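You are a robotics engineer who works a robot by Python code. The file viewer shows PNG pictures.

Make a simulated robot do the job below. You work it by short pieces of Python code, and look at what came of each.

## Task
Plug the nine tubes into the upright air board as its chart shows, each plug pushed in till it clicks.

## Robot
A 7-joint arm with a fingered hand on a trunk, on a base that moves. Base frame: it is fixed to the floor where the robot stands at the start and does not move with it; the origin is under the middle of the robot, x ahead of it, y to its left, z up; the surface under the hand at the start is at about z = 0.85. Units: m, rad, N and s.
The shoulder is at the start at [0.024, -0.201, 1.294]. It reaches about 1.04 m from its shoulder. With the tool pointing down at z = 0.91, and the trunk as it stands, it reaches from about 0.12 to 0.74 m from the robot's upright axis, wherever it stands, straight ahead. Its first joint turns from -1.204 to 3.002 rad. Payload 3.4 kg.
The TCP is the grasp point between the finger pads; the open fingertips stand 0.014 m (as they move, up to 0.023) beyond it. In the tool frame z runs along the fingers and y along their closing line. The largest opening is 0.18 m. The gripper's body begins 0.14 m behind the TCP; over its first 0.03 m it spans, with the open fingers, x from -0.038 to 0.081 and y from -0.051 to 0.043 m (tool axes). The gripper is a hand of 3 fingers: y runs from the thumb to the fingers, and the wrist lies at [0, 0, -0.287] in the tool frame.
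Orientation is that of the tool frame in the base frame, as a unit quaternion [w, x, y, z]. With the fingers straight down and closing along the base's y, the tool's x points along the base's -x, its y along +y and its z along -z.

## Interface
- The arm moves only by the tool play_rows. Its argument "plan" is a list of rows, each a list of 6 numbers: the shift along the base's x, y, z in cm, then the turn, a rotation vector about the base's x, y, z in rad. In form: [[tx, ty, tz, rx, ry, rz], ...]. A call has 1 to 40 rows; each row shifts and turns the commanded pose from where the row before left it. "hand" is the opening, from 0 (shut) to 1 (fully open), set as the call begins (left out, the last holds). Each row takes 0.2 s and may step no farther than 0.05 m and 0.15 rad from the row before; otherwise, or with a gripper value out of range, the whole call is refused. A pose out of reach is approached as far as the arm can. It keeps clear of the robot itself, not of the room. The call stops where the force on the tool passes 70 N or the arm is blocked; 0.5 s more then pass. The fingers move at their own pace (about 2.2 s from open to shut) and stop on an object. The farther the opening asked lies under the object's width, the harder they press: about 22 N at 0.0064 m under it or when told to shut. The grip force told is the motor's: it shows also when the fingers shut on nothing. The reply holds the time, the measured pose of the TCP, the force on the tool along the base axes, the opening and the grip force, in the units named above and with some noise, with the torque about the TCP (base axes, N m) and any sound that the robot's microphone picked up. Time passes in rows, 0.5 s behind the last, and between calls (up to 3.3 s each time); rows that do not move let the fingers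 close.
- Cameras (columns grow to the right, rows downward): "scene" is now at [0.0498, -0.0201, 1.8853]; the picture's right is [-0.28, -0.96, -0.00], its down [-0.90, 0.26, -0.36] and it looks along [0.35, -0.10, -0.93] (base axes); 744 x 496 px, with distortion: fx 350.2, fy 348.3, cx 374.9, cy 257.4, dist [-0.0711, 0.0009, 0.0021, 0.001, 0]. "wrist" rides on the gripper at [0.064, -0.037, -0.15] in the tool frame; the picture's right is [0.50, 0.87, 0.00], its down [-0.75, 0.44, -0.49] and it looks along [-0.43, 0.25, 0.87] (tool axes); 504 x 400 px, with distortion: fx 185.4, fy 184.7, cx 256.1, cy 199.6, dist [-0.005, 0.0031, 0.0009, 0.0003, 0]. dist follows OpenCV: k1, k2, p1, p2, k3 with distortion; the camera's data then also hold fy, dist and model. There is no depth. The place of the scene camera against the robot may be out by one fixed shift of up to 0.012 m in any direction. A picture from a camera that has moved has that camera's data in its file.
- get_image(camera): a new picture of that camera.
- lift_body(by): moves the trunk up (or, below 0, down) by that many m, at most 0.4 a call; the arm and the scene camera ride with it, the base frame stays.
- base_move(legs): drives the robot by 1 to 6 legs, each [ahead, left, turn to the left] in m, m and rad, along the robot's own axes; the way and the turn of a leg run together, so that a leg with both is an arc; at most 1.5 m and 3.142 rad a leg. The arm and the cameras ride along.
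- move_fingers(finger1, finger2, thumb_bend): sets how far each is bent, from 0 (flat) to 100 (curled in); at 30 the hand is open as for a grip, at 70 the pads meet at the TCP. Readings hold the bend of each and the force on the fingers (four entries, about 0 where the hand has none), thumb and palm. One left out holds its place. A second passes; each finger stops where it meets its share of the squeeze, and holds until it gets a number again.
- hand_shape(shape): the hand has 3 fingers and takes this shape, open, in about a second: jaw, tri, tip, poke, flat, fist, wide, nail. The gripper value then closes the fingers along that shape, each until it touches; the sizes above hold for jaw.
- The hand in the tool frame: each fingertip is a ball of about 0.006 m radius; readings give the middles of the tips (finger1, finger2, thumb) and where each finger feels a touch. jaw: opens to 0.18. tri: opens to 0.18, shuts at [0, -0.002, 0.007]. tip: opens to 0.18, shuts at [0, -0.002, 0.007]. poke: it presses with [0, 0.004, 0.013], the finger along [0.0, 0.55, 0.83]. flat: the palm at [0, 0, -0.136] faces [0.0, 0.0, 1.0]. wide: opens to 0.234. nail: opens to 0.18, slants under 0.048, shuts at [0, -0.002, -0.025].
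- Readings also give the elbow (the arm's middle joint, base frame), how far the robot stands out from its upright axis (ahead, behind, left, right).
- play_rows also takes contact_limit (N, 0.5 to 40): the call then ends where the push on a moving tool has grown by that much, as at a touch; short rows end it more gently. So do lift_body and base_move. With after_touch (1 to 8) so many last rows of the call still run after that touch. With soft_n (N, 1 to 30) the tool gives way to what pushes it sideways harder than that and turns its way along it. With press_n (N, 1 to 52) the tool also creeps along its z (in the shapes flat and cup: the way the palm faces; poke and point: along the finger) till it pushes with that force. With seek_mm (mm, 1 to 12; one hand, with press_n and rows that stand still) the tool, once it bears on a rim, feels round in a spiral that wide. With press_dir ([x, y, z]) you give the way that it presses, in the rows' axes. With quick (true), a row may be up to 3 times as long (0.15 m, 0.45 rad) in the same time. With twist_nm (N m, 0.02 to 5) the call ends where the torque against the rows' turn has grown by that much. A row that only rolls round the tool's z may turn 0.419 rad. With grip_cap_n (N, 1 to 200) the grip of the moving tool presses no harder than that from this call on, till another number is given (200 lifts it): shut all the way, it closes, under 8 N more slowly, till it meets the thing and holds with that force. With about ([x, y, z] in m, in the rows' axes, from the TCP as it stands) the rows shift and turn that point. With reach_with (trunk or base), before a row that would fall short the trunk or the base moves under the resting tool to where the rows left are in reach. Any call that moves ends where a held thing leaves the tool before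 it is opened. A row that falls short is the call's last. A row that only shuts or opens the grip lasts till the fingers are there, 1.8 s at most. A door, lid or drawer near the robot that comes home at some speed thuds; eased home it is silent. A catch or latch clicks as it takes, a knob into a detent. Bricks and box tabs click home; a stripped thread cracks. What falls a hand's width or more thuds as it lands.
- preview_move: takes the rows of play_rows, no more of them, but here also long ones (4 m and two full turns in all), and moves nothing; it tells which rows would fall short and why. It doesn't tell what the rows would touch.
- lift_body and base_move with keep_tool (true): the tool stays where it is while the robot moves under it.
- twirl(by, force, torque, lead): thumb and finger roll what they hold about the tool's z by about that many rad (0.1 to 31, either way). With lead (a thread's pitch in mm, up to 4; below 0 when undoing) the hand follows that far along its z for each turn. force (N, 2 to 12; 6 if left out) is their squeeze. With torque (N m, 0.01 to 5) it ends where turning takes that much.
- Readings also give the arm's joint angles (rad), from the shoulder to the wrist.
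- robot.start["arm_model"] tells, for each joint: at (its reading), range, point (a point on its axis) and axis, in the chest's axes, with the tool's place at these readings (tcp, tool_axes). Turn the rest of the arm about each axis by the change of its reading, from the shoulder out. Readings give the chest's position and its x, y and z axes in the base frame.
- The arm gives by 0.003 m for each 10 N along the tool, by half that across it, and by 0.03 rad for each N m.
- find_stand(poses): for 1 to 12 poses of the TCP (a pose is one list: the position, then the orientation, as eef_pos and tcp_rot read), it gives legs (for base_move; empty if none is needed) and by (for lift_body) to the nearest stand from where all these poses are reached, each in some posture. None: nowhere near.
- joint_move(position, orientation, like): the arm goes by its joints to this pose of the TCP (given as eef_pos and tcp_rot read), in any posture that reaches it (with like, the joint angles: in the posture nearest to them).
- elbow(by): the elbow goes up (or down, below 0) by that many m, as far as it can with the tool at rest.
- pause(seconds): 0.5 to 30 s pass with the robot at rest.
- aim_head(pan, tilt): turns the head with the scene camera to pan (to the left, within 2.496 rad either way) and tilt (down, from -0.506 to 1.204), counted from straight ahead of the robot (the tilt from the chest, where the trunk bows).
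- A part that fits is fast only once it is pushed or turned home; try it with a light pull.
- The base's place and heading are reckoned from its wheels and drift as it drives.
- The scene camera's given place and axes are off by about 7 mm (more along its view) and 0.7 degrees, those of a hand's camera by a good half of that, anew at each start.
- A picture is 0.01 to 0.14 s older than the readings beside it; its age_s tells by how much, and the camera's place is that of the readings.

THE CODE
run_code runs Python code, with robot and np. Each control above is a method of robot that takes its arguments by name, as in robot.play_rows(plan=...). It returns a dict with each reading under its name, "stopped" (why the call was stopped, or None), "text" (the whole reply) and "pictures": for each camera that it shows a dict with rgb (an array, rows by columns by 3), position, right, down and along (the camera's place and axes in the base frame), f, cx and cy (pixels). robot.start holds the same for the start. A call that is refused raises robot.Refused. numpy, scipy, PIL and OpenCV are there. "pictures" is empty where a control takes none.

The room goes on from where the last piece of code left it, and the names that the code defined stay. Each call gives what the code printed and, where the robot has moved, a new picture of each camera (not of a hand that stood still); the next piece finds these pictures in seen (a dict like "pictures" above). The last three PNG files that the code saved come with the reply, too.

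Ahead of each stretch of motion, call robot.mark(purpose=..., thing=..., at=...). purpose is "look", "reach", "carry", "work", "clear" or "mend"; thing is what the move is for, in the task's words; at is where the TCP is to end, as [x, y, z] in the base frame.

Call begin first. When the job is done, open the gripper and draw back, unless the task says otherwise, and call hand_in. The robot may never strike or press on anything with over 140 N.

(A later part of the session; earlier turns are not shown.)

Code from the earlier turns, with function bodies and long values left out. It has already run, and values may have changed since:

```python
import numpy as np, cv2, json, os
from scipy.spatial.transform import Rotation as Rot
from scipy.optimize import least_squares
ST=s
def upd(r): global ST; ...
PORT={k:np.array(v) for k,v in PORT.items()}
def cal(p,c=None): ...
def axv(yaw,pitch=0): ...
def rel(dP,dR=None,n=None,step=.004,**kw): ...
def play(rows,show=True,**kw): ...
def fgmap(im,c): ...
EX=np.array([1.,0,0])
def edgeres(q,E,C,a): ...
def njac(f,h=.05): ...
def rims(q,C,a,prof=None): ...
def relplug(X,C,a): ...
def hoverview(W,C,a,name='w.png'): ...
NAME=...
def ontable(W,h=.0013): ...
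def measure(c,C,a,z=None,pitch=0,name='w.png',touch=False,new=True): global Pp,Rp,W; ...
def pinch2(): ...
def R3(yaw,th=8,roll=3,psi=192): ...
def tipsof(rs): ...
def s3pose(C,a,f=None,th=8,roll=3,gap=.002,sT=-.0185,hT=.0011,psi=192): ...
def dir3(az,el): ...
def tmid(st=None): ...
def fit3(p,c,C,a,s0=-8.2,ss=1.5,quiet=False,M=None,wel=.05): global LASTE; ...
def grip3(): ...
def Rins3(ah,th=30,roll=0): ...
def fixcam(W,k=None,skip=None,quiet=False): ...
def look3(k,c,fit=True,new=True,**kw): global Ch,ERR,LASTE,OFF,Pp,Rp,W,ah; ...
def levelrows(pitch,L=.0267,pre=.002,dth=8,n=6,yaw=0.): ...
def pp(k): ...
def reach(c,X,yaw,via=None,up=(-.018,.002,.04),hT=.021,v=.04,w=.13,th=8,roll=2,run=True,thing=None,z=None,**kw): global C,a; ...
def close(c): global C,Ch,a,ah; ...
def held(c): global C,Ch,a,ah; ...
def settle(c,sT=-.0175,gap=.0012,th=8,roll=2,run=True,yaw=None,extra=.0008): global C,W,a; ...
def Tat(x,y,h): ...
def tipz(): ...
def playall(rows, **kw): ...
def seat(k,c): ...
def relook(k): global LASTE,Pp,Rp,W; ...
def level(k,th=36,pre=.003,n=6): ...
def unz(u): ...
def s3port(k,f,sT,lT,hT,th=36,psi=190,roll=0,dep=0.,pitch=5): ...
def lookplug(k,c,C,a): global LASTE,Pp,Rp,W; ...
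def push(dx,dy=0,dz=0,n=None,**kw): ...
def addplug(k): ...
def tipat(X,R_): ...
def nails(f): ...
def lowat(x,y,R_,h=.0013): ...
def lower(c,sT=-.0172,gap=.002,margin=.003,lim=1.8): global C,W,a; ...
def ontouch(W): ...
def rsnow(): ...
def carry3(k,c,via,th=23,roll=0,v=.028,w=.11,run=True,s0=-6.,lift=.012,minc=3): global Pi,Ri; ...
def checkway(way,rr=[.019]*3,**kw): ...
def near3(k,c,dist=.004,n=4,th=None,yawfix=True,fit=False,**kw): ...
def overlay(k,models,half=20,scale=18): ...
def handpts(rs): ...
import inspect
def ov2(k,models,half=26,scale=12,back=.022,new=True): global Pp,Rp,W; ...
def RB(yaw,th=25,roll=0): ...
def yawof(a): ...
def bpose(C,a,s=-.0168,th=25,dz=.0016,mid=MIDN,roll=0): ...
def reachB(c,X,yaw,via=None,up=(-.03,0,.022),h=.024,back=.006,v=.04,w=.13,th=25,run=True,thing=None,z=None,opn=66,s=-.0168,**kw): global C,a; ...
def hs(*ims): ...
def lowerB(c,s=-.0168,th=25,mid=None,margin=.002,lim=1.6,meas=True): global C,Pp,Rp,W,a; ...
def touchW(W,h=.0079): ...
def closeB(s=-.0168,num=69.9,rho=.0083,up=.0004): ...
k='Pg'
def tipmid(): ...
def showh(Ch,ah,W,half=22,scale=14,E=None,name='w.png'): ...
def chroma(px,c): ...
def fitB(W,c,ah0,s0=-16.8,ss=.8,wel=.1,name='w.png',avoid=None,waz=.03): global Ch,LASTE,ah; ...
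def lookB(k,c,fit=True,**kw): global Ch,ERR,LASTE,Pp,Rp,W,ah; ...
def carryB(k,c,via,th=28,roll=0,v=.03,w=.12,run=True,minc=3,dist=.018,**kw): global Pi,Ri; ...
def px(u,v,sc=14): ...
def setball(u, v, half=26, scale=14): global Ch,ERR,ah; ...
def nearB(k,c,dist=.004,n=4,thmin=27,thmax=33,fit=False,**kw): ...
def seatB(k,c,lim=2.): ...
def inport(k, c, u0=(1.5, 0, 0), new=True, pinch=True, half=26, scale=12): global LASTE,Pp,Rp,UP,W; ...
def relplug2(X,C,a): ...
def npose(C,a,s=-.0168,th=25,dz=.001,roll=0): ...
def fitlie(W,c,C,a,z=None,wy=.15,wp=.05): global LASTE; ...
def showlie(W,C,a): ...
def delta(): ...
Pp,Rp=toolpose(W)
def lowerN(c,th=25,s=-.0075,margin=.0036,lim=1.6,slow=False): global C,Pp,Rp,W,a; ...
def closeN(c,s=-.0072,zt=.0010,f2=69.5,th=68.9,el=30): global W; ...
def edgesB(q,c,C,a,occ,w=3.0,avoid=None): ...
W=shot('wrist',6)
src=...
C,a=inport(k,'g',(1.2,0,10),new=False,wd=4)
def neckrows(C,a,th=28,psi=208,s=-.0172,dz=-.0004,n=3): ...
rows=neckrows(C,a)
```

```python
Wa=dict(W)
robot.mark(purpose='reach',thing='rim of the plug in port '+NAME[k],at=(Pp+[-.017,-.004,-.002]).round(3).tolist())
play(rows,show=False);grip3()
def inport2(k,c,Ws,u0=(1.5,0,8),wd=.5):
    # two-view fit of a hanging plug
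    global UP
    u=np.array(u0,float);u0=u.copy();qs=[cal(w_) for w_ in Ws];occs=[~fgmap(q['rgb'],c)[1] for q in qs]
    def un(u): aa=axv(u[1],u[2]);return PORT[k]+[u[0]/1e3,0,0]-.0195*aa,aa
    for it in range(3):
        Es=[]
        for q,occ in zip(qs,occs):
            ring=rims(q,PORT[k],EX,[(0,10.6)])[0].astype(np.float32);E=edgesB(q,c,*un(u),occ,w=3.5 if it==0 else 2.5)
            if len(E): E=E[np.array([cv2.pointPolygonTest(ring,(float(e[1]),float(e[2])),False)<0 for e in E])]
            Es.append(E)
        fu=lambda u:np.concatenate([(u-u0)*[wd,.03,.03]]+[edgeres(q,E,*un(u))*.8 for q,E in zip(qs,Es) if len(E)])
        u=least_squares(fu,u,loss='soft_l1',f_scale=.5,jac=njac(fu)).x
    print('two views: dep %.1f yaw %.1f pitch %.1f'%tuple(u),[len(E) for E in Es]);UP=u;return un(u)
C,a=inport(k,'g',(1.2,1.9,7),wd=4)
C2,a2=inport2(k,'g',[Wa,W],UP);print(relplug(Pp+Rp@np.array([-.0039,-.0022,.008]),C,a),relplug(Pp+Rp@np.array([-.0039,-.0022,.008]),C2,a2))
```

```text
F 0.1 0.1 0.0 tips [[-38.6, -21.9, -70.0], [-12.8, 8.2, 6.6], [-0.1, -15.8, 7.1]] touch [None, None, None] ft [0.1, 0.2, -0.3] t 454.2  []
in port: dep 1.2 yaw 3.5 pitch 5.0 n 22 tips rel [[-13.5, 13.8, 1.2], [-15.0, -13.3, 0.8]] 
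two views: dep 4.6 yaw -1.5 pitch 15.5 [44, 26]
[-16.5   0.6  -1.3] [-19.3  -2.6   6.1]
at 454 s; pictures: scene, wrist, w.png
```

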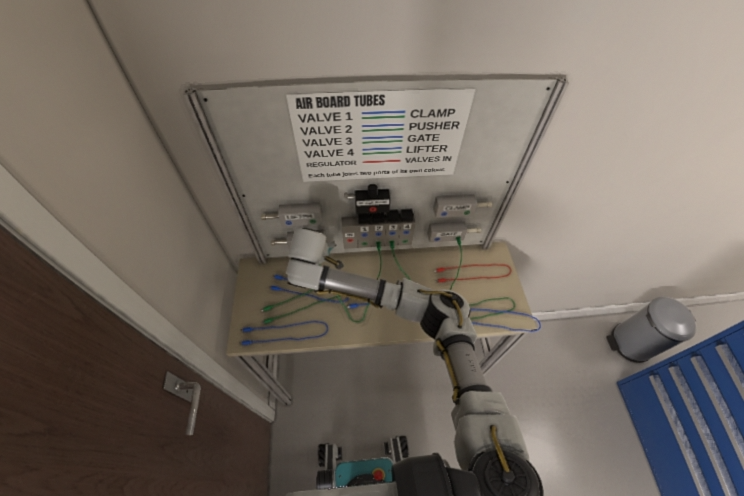

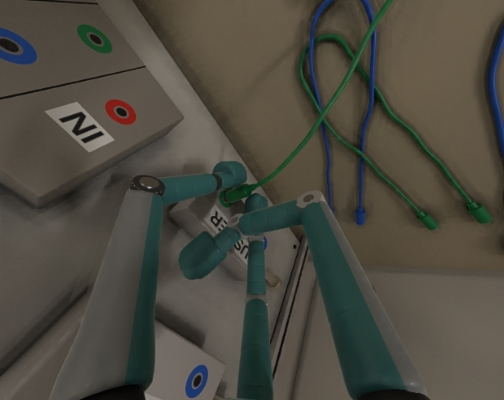

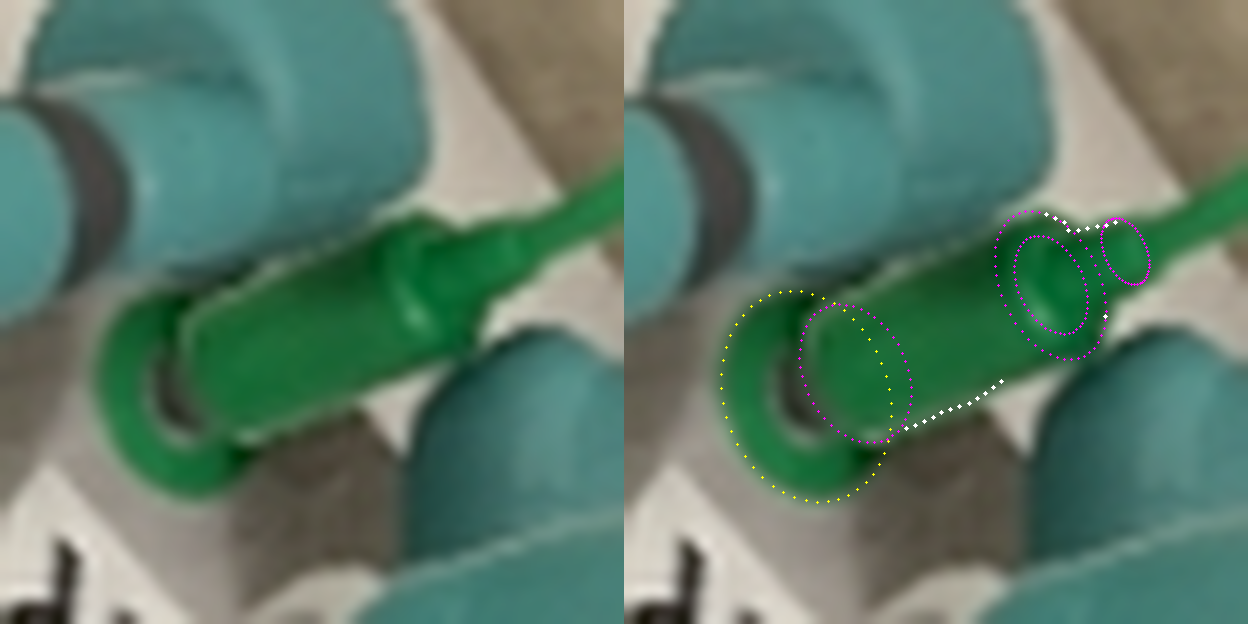

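```python
robot.mark(purpose='work',thing='plug into port '+NAME[k],at=(Pp+[.012,0,.003]).round(3).tolist())
upd(robot.move_fingers(finger2=69.8,thumb_bend=69.8));grip3();ah=Rp.T@a;delta()
C,a=inport(k,'g',UP,wd=2);v=pp(k)
```

```text
F 0.0 1.8 2.0 tips [[-38.6, -21.9, -70.0], [-6.6, 5.0, 6.9], [-0.4, -7.6, 6.5]] touch [None, [-5.4, 1.1, 8.1], [-1.9, -3.1, 9.1]] ft [0.05, 0.44, 0.52] t 455.6  []
  contact offset: forward 0.8 down 1.7 | tips apart 14.0 touches apart 5.6
in port: dep 4.6 yaw 4.0 pitch 8.4 n 12 tips rel [[-20.5, 9.2, 1.8], [-21.2, -4.9, 2.4]] pinch [-20.2, 2.4, 0.3]
  port - pinch [34.8  0.3  5.5] tilt 28.2
at 456 s; pictures: scene, wrist, w.png
```

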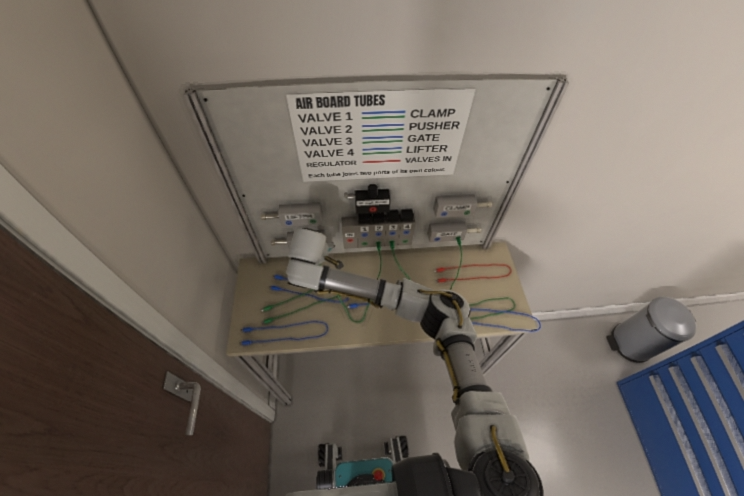

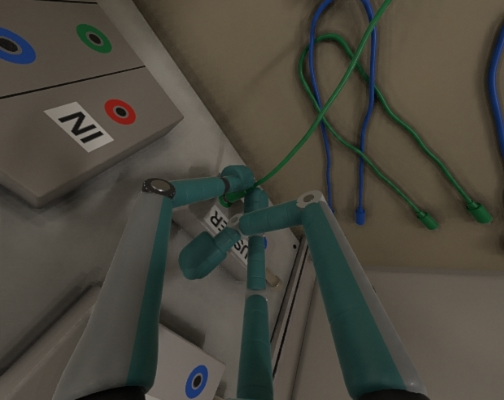

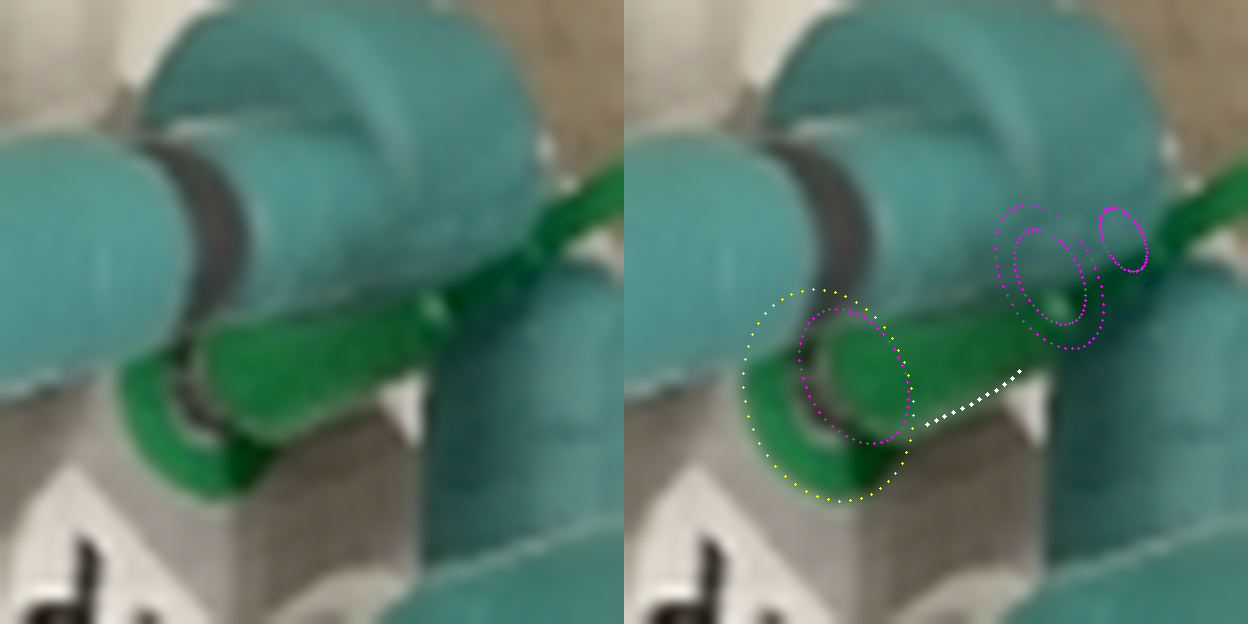

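```python
h=push(.0012,0,-.0028,n=2);delta();v=relook(k)
```

```text
F 0.1 2.2 2.4 tips [[-38.6, -21.9, -70.0], [-6.8, 4.9, 5.6], [-0.4, -7.6, 6.5]] touch [None, [-4.9, 0.8, 8.3], [-1.5, -4.0, 9.2]] ft [-0.48, -0.21, 1.55] t 456.5  []
  contact offset: forward 0.8 down 2.6 | tips apart 14.1 touches apart 6.0
  port - pinch [34.2  1.2  8.1] tilt 28.2
at 457 s; pictures: scene, wrist, w.png
```

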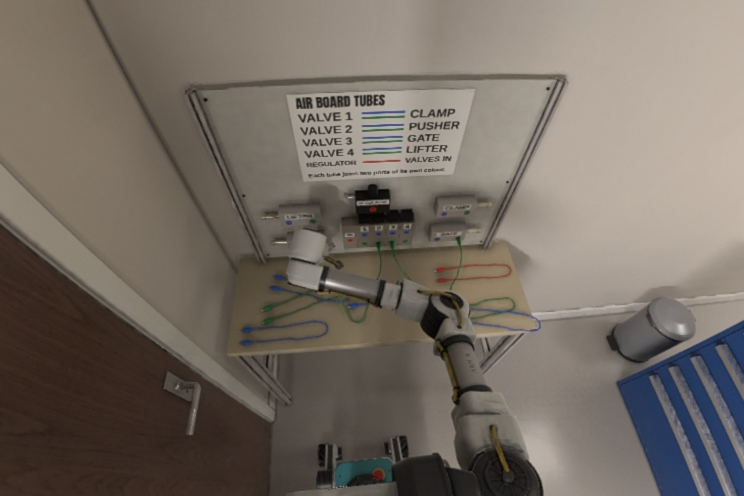

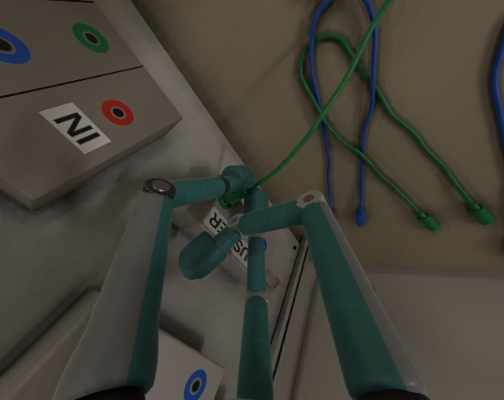

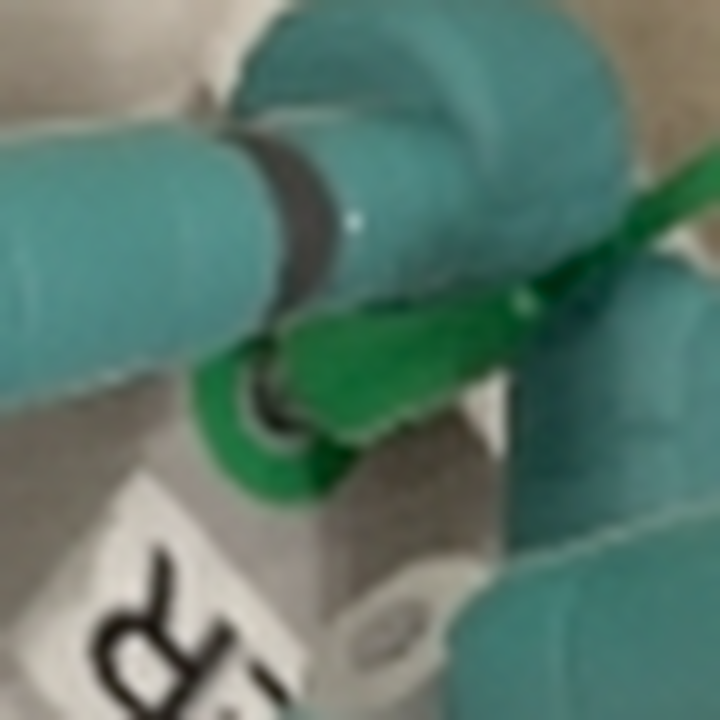

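```python
playall(rel([.0012,.0003,.003],n=2)+rel([.0018,.0006,.0052],n=3)+[[0]*6]*2);grip3();v=relook(k)
```

```text
F 0.0 2.7 3.1 tips [[-38.6, -21.9, -70.0], [-5.3, 5.4, 5.4], [-0.1, -6.8, 6.4]] touch [None, [-6.4, 2.3, 10.4], [-3.1, -5.5, 11.0]] ft [-2.98, -0.36, -0.61] t 458.0  []
  port - pinch [31.1 -0.7  2.2] tilt 27.9
at 458 s; pictures: scene, wrist, w.png
```

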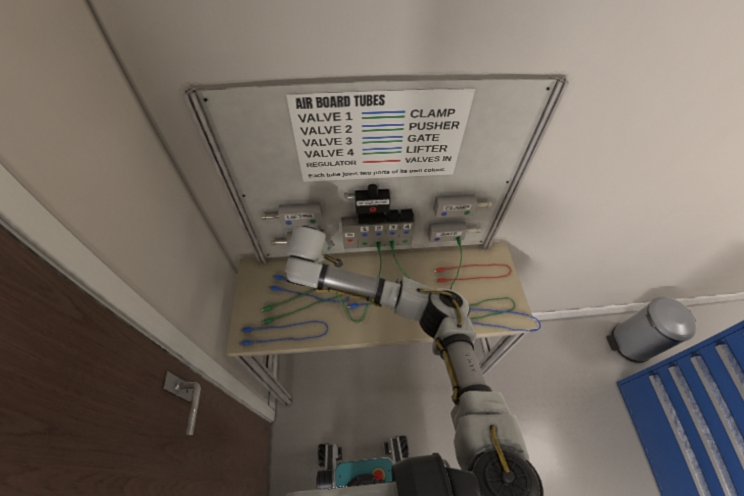

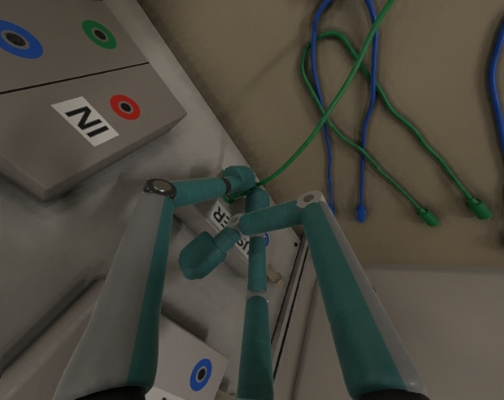

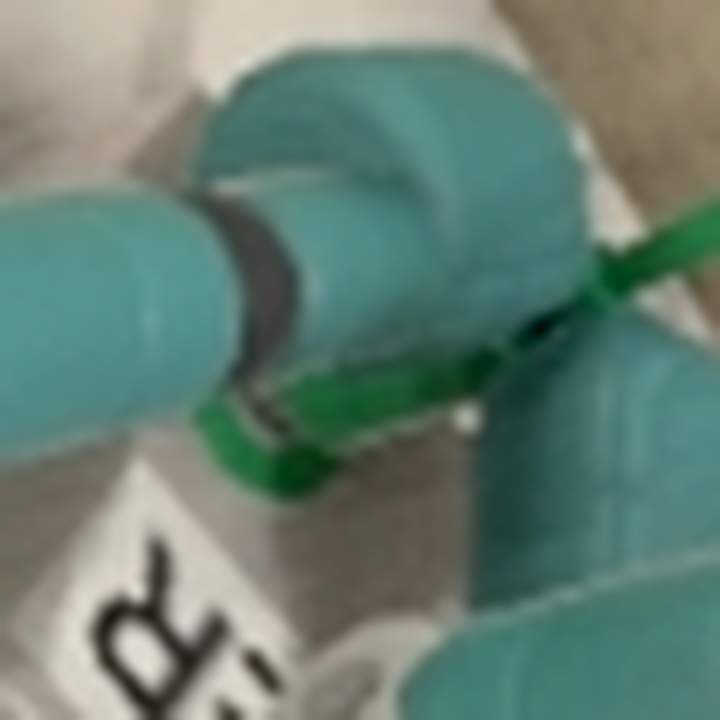

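```python
print(((Pp-PORT[k])*1e3).round(1))
h=push(.0065,-.0005,.0016,n=4);v=relook(k);print(((Pp-PORT[k])*1e3).round(1))
```

```text
[-40.5  -0.1   5. ]
  F 0.0 0.4 4.2 tips [[-38.6, -21.9, -70.0], [-13.2, 7.4, 7.5], [0.4, -3.4, 6.2]] touch [None, [-9.0, 4.4, 10.7], [-3.4, -2.8, 10.4]] ft [-10.08, -0.87, -0.01] t 459.8  []
  port - pinch [25.  -2.9 -0.2] tilt 27.7
[-34.4  -0.7   7.2]
at 460 s; pictures: scene, wrist, w.png
```

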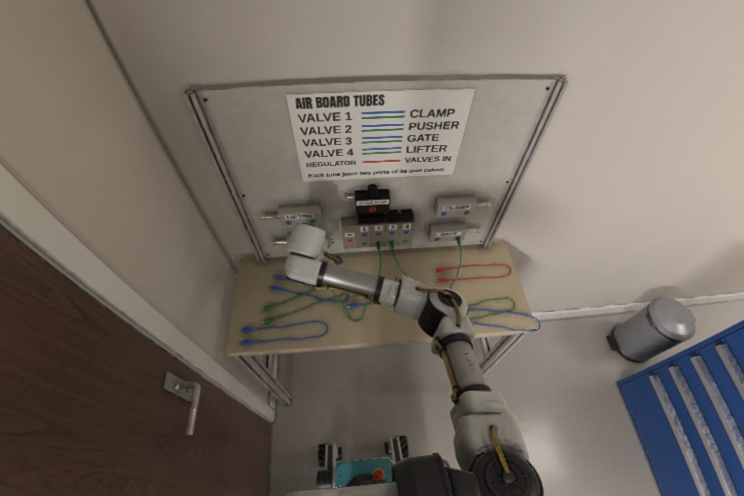

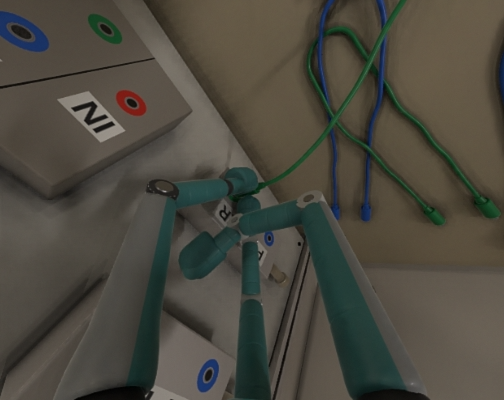

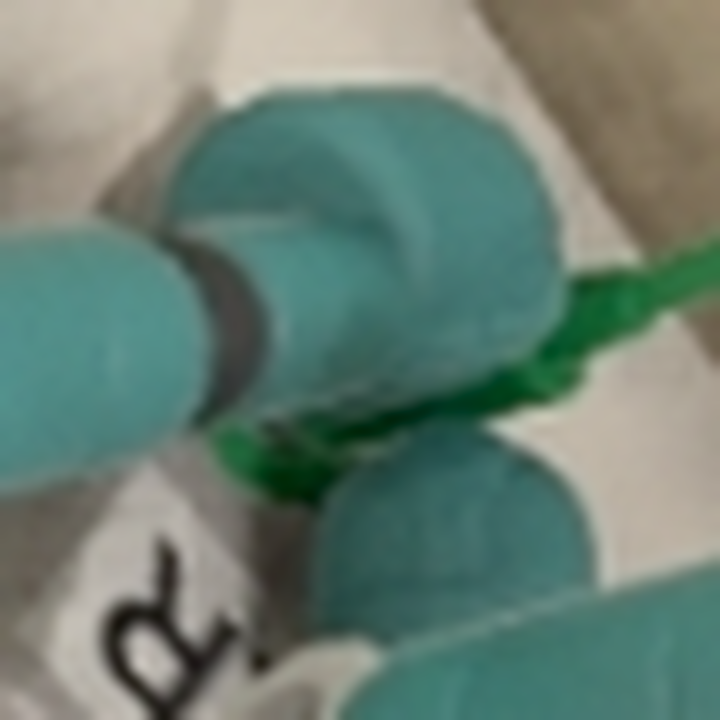

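```python
print(ST['text'][:900]);C,a=inport(k,'g',(2,-5,3),wd=1,pinch=False)
```

```text
t: 459.8
eef_pos: [0.5544, 0.2189, 0.9808]
tcp_rot: [0.235, -0.235, 0.942, -0.055]
ft_force: [-3.5, -2.5, 0.9]
mean force: [-10.08, -0.87, -0.01]
moment: [-0.07, 0.04, -0.03]
finger_gap: 0.073
grip_force: 2.4
shape: fingers
bend: [100.0, 67.0, 70.0]
finger forces: [0.0, 0.4, 0.1, 0.0, 4.2, 0.1]
fingertips: [[-0.0386, -0.0219, -0.07], [-0.0132, 0.0074, 0.0075], [0.0004, -0.0034, 0.0062]]
touch: [-, [-0.009, 0.0044, 0.0107], [-0.0034, -0.0028, 0.0104]]
joint angles: [1.213, 0.105, -1.318, 1.461, 0.709, -1.571, -0.819]
elbow: [0.2319, -0.0884, 1.1638]
joints allow a turn about the tool's z of: [4.538, -2.443]
trunk travel left (down, up): [-0.403, 0.139]
robot x, y, heading: [-0.1543, 0.1207, 0.002]
stands out: [0.732, 0.278, 0.264, 0.284]
chest position: [-0.1475, 0.119, 1.2977]
chest axes: [[0.9999, 0.0013, -0.0159], [-0.0013, 1.0, 0.0021], [0.0159, -0.0021, 0.9999]]
head pan, tilt: [-0.0
in port: dep 2.0 yaw -2.7 pitch 1.1 n 19 tips rel [[-6.6, 10.8, 4.9], [-12.7, -5.4, 2.9]]
at 460 s; pictures: w.png
```

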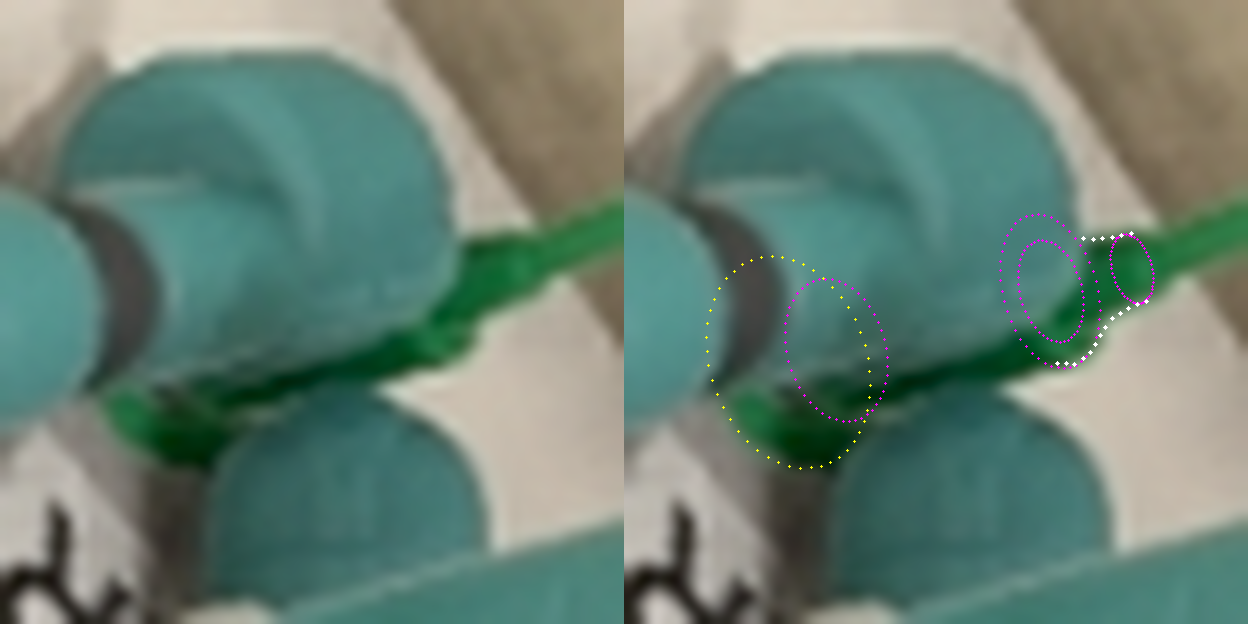

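```python
robot.mark(purpose='mend',thing='plug in port '+NAME[k],at=(Pp+[0,-.002,-.007]).round(3).tolist())
h=push(.0008,-.002,-.0065,n=4);print(ST['ft_force']);C,a=inport(k,'g',(2,0,9),wd=2,pinch=False)
```

```text
F 0.0 2.0 1.0 tips [[-38.6, -21.9, -70.0], [-4.2, 7.8, 8.4], [-0.3, -9.6, 7.3]] touch [None, [-2.1, 4.5, 10.5], [-0.6, -5.8, 11.3]] ft [1.5, 1.1, 1.9] t 460.8 stopped in row 2: the held thing left the tool; the commanded pose is now the measured one []
[1.5, 1.1, 1.9]
in port: dep 2.0 yaw 1.3 pitch 4.0 n 28 tips rel [[-9.5, 10.9, 2.4], [-6.0, -6.4, 5.3]]
at 461 s; pictures: scene, wrist, w.png
```

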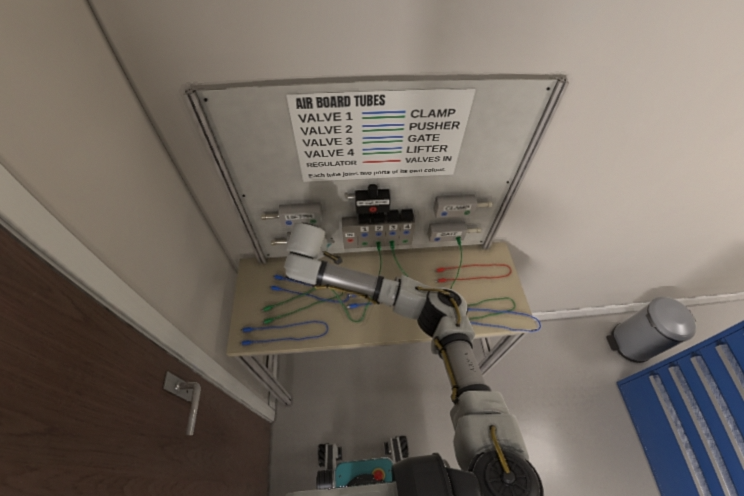

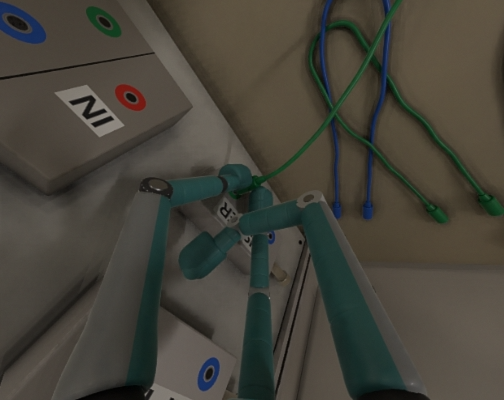

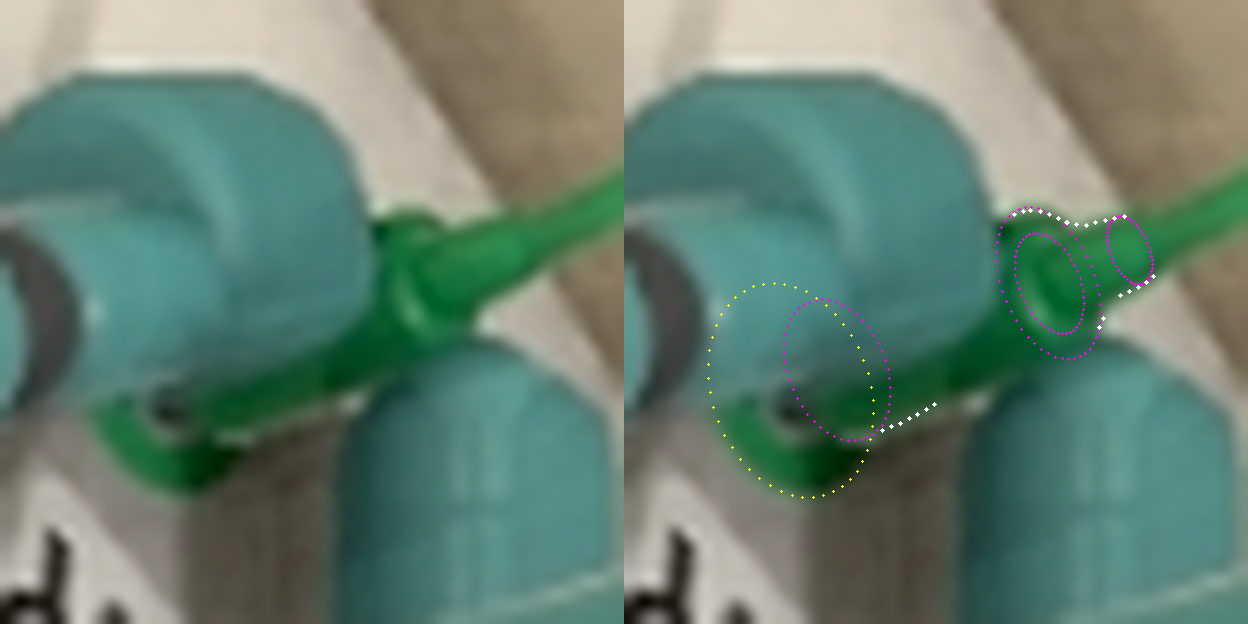

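```python
upd(robot.move_fingers(finger2=66.3,thumb_bend=66.3));grip3()
C,a=inport(k,'g',(1.8,0,8),wd=4)
rows=neckrows(C,a,s=-.0168,dz=-.001)
```

```text
F 0.0 0.0 0.1 tips [[-38.6, -21.9, -70.0], [-13.6, 8.4, 6.9], [0.3, -16.1, 6.8]] touch [None, None, None] ft [0.17, -0.08, 0.56] t 461.8  []
in port: dep 1.8 yaw 0.7 pitch 0.9 n 36 tips rel [[-3.5, 15.3, 5.7], [-4.6, -12.9, 5.3]] 
  move [-10.4  -1.5  -4.2] [-0.3  0.   0.1]
    tips [[-8.1, 14.8, 5.1], [-9.3, -13.3, 4.8]]
    tips [[-12.3, 14.2, 3.3], [-13.5, -13.9, 3.0]]
    tips [[-13.9, 13.9, 1.6], [-15.0, -14.3, 1.4]]
at 462 s; pictures: scene, wrist, w.png
```

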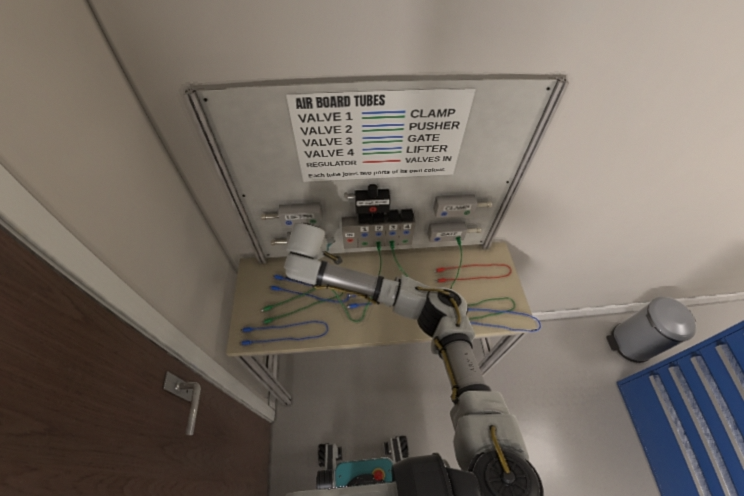

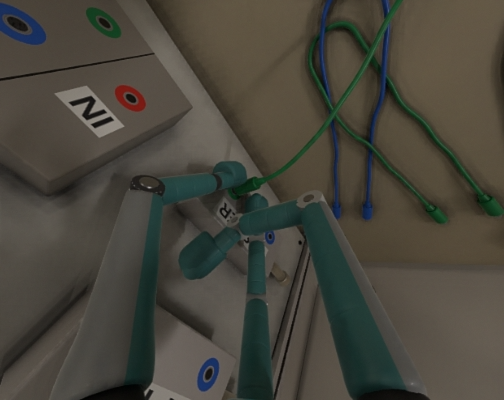

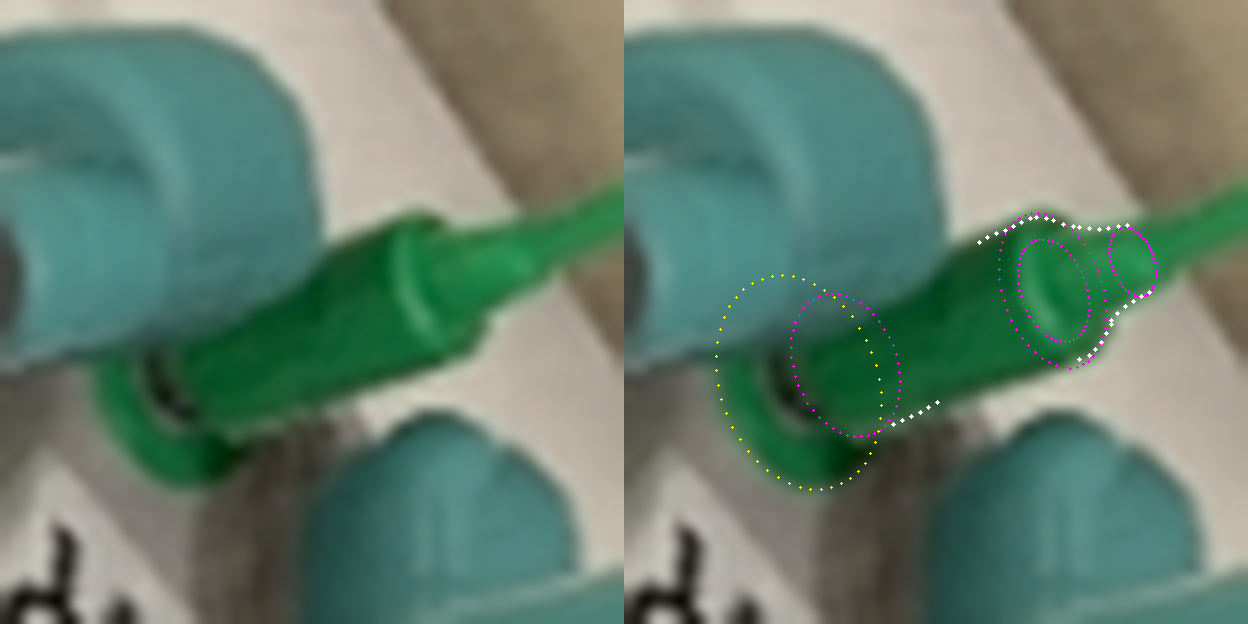

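```python
rows=neckrows(C,a,s=-.0168,dz=-.0018)
play(rows,show=False)
C,a=inport(k,'g',UP,wd=4);print('closed mid',relplug(Pp+Rp@np.array([-.0039,-.0022,.008]),C,a),((Pp-PORT[k])*1e3).round(1))
```

```text
move [-10.4  -1.5  -5. ] [-0.3  0.   0.1]
    tips [[-8.2, 14.8, 5.0], [-9.3, -13.3, 4.7]]
    tips [[-12.4, 14.2, 2.8], [-13.5, -13.9, 2.5]]
    tips [[-14.0, 13.9, 0.8], [-15.0, -14.3, 0.6]]
in port: dep 1.8 yaw 2.2 pitch 1.0 n 23 tips rel [[-13.1, 14.5, 1.7], [-14.9, -13.6, 1.3]] 
closed mid [-16.3   0.8  -1. ] [-41.7  -0.5   3.3]
at 463 s; pictures: scene, wrist, w.png
```

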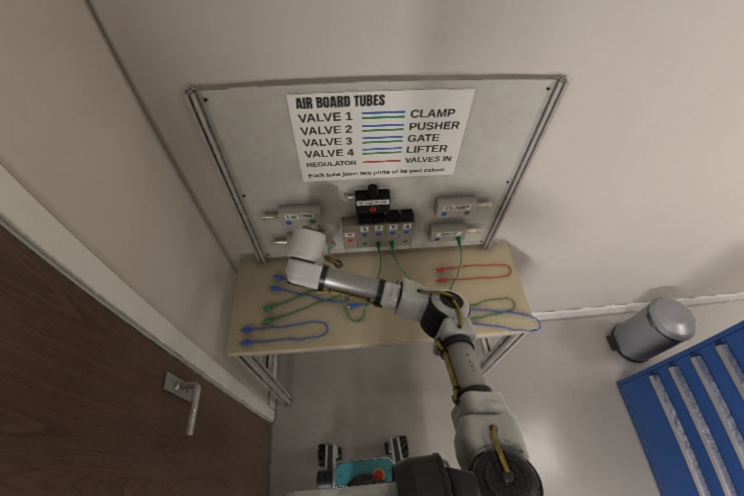

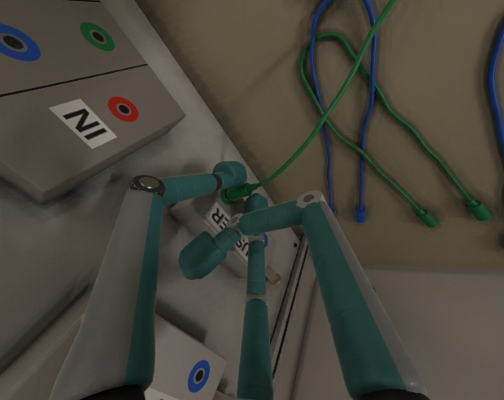

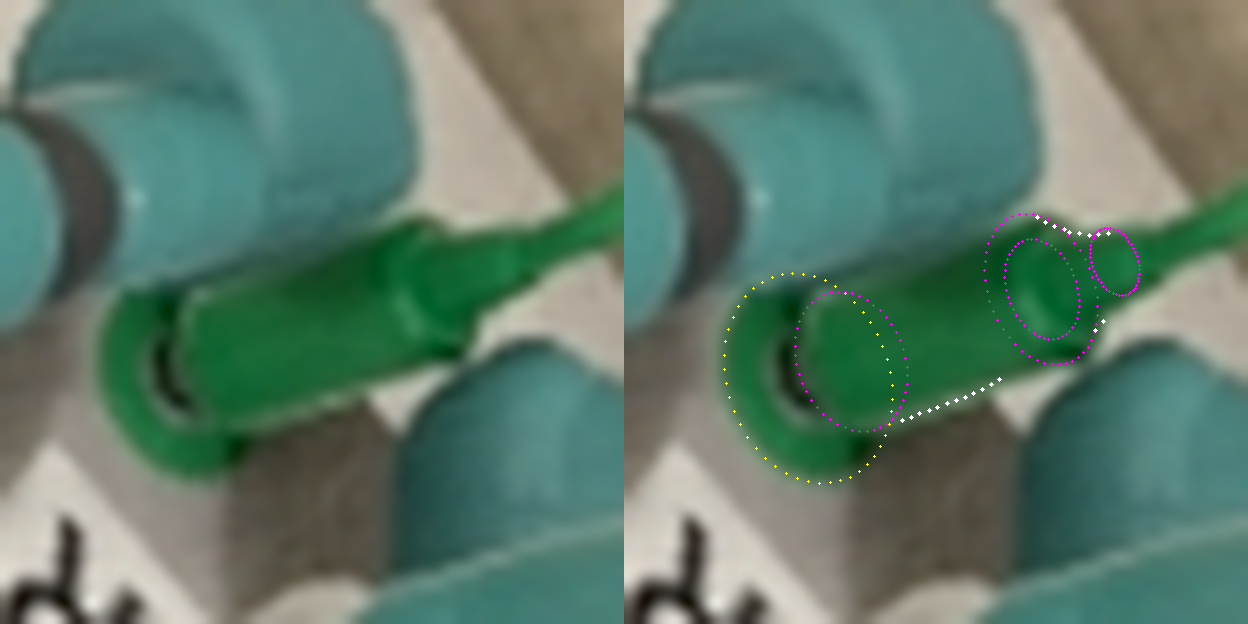

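```python
robot.mark(purpose='work',thing='plug into port '+NAME[k],at=(Pp+[.01,0,.002]).round(3).tolist())
upd(robot.move_fingers(finger2=70.25,thumb_bend=70.25));grip3();v=relook(k);print(((Pp-PORT[k])*1e3).round(1))
```

```text
F 0.0 5.2 3.6 tips [[-38.6, -21.9, -70.0], [-7.0, 4.0, 7.3], [-0.3, -7.7, 8.3]] touch [None, [-3.4, 1.4, 10.9], [-2.4, -3.4, 9.6]] ft [0.88, 0.79, 0.83] t 463.8  []
  port - pinch [34.1 -0.1  4.3] tilt 28.3
[-41.6  -0.4   3.2]
at 464 s; pictures: scene, wrist, w.png
```

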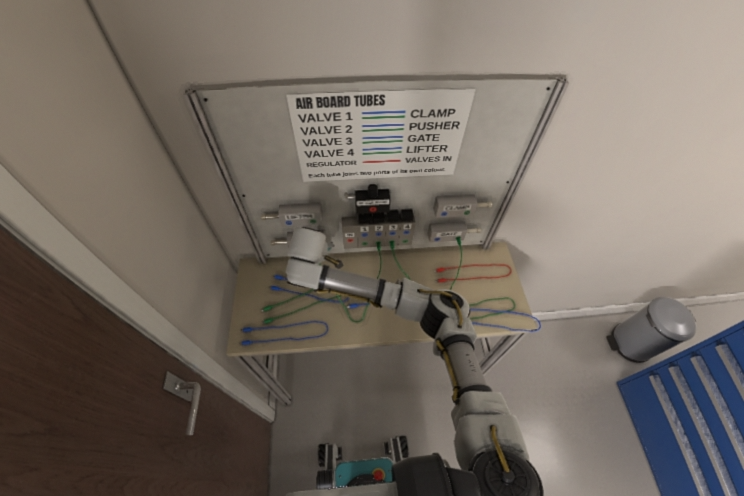

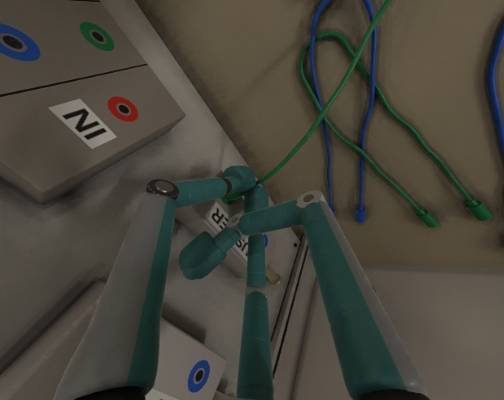

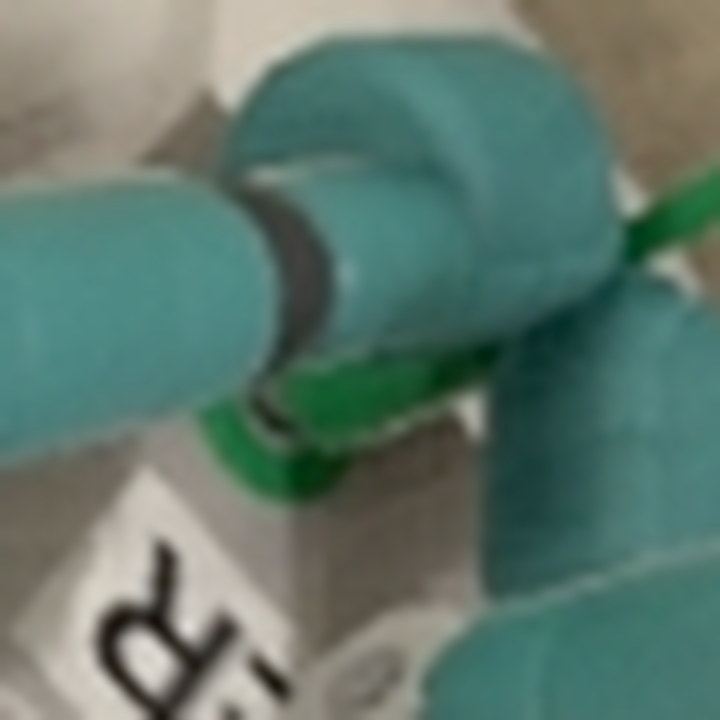

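```python
h=push(.0042,-.0005,.0038,n=3);print(ST['ft_force']);v=relook(k);print(((Pp-PORT[k])*1e3).round(1))
```

```text
F 0.0 3.4 4.6 tips [[-38.6, -21.9, -70.0], [-6.1, 2.1, 7.2], [-0.3, -7.3, 7.9]] touch [None, [-7.8, -2.0, 13.4], [-3.4, -7.7, 14.0]] ft [-4.71, 0.4, 0.16] t 465.3  []
[-6.2, 1.0, -0.4]
  port - pinch [29.   0.8  2.5] tilt 27.8
[-41.8   0.8   6.2]
at 466 s; pictures: scene, wrist, w.png
```

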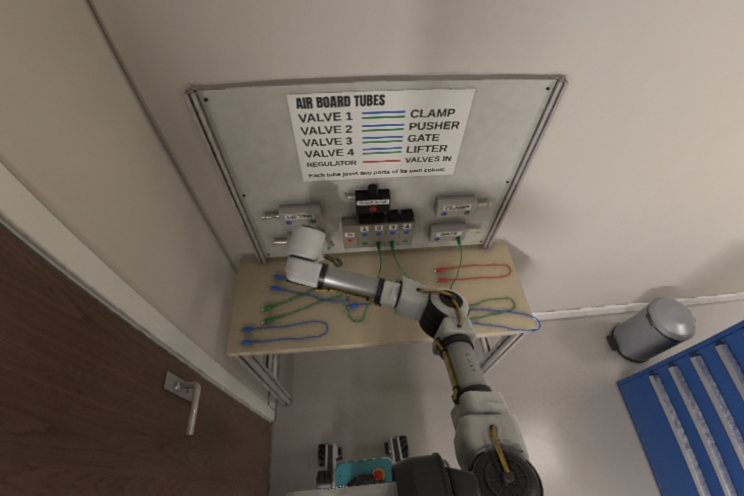

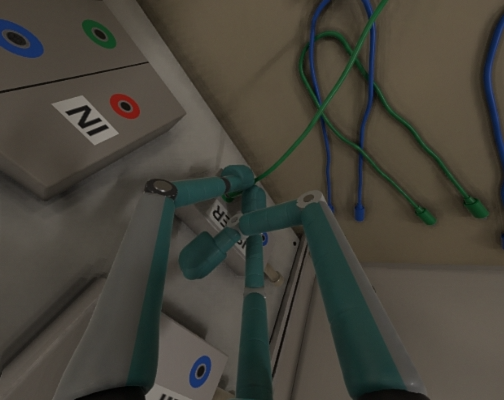

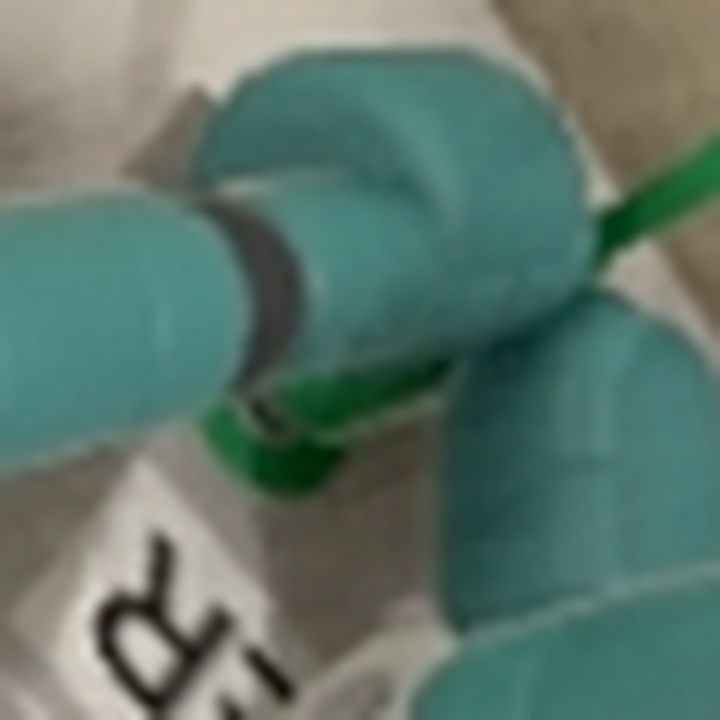

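```python
h=push(.001,-.0006,.003,n=3);print(ST['ft_force']);v=relook(k);print(((Pp-PORT[k])*1e3).round(1))
```

```text
F 0.0 1.1 0.1 tips [[-38.6, -21.9, -70.0], [-12.6, 1.4, 9.4], [-0.3, -7.3, 7.9]] touch [None, [-12.6, -2.1, 14.5], None] ft [-3.39, 1.05, 0.53] t 468.1 stopped in row 5: the held thing left the tool; the commanded pose is now the measured one []
[0.2, 0.2, 0.7]
[-37.7  -1.9   9.6]
at 468 s; pictures: scene, wrist, w.png
```

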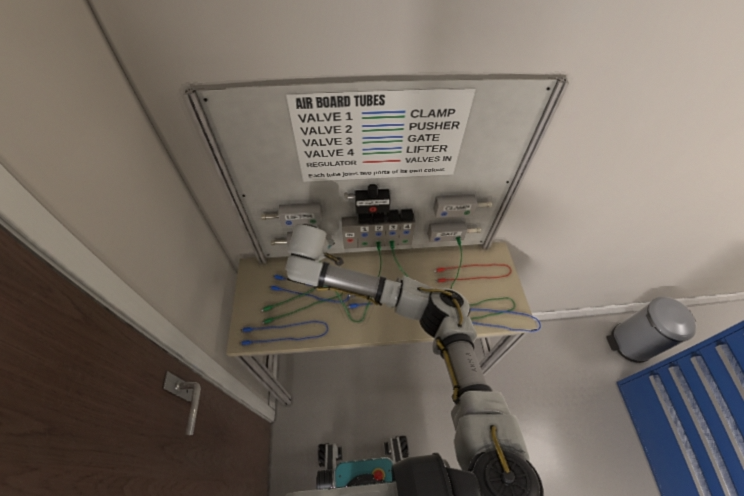

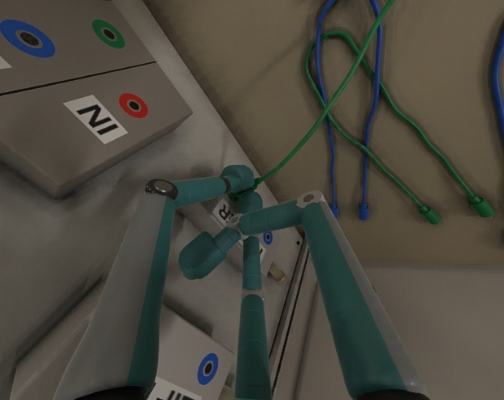

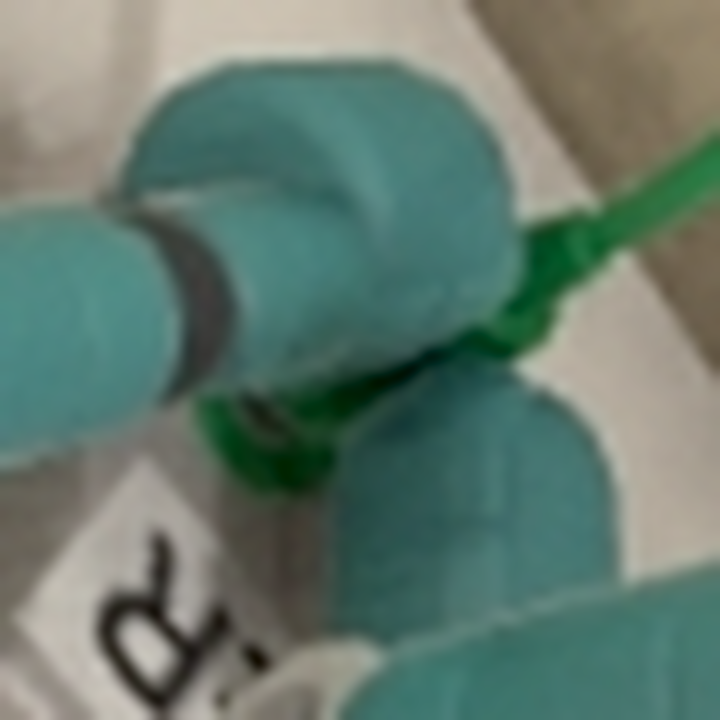

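```python
robot.mark(purpose='mend',thing='plug in port '+NAME[k],at=(Pp+[-.004,0,-.011]).round(3).tolist())
upd(robot.move_fingers(finger2=66.3,thumb_bend=66.3));grip3()
C,a=inport(k,'g',(1.8,0,6),wd=4)
rows=neckrows(C,a,s=-.0168,dz=-.0048)
```

```text
F 0.0 0.1 0.0 tips [[-38.6, -21.9, -70.0], [-13.9, 6.9, 7.1], [-0.6, -15.1, 7.4]] touch [None, None, None] ft [-0.37, 0.3, 0.32] t 469.2  []
in port: dep 1.8 yaw 5.3 pitch 1.5 n 24 tips rel [[-7.3, 13.0, 8.1], [-10.9, -12.5, 7.2]] 
  move [ -4.4  -1.1 -10.1] [-0.3  0.2  0.2]
    tips [[-9.4, 12.8, 6.6], [-12.9, -12.6, 5.7]]
    tips [[-11.3, 12.5, 2.1], [-14.8, -12.9, 1.2]]
    tips [[-12.1, 12.3, -2.0], [-15.6, -13.1, -2.8]]
at 469 s; pictures: scene, wrist, w.png
```

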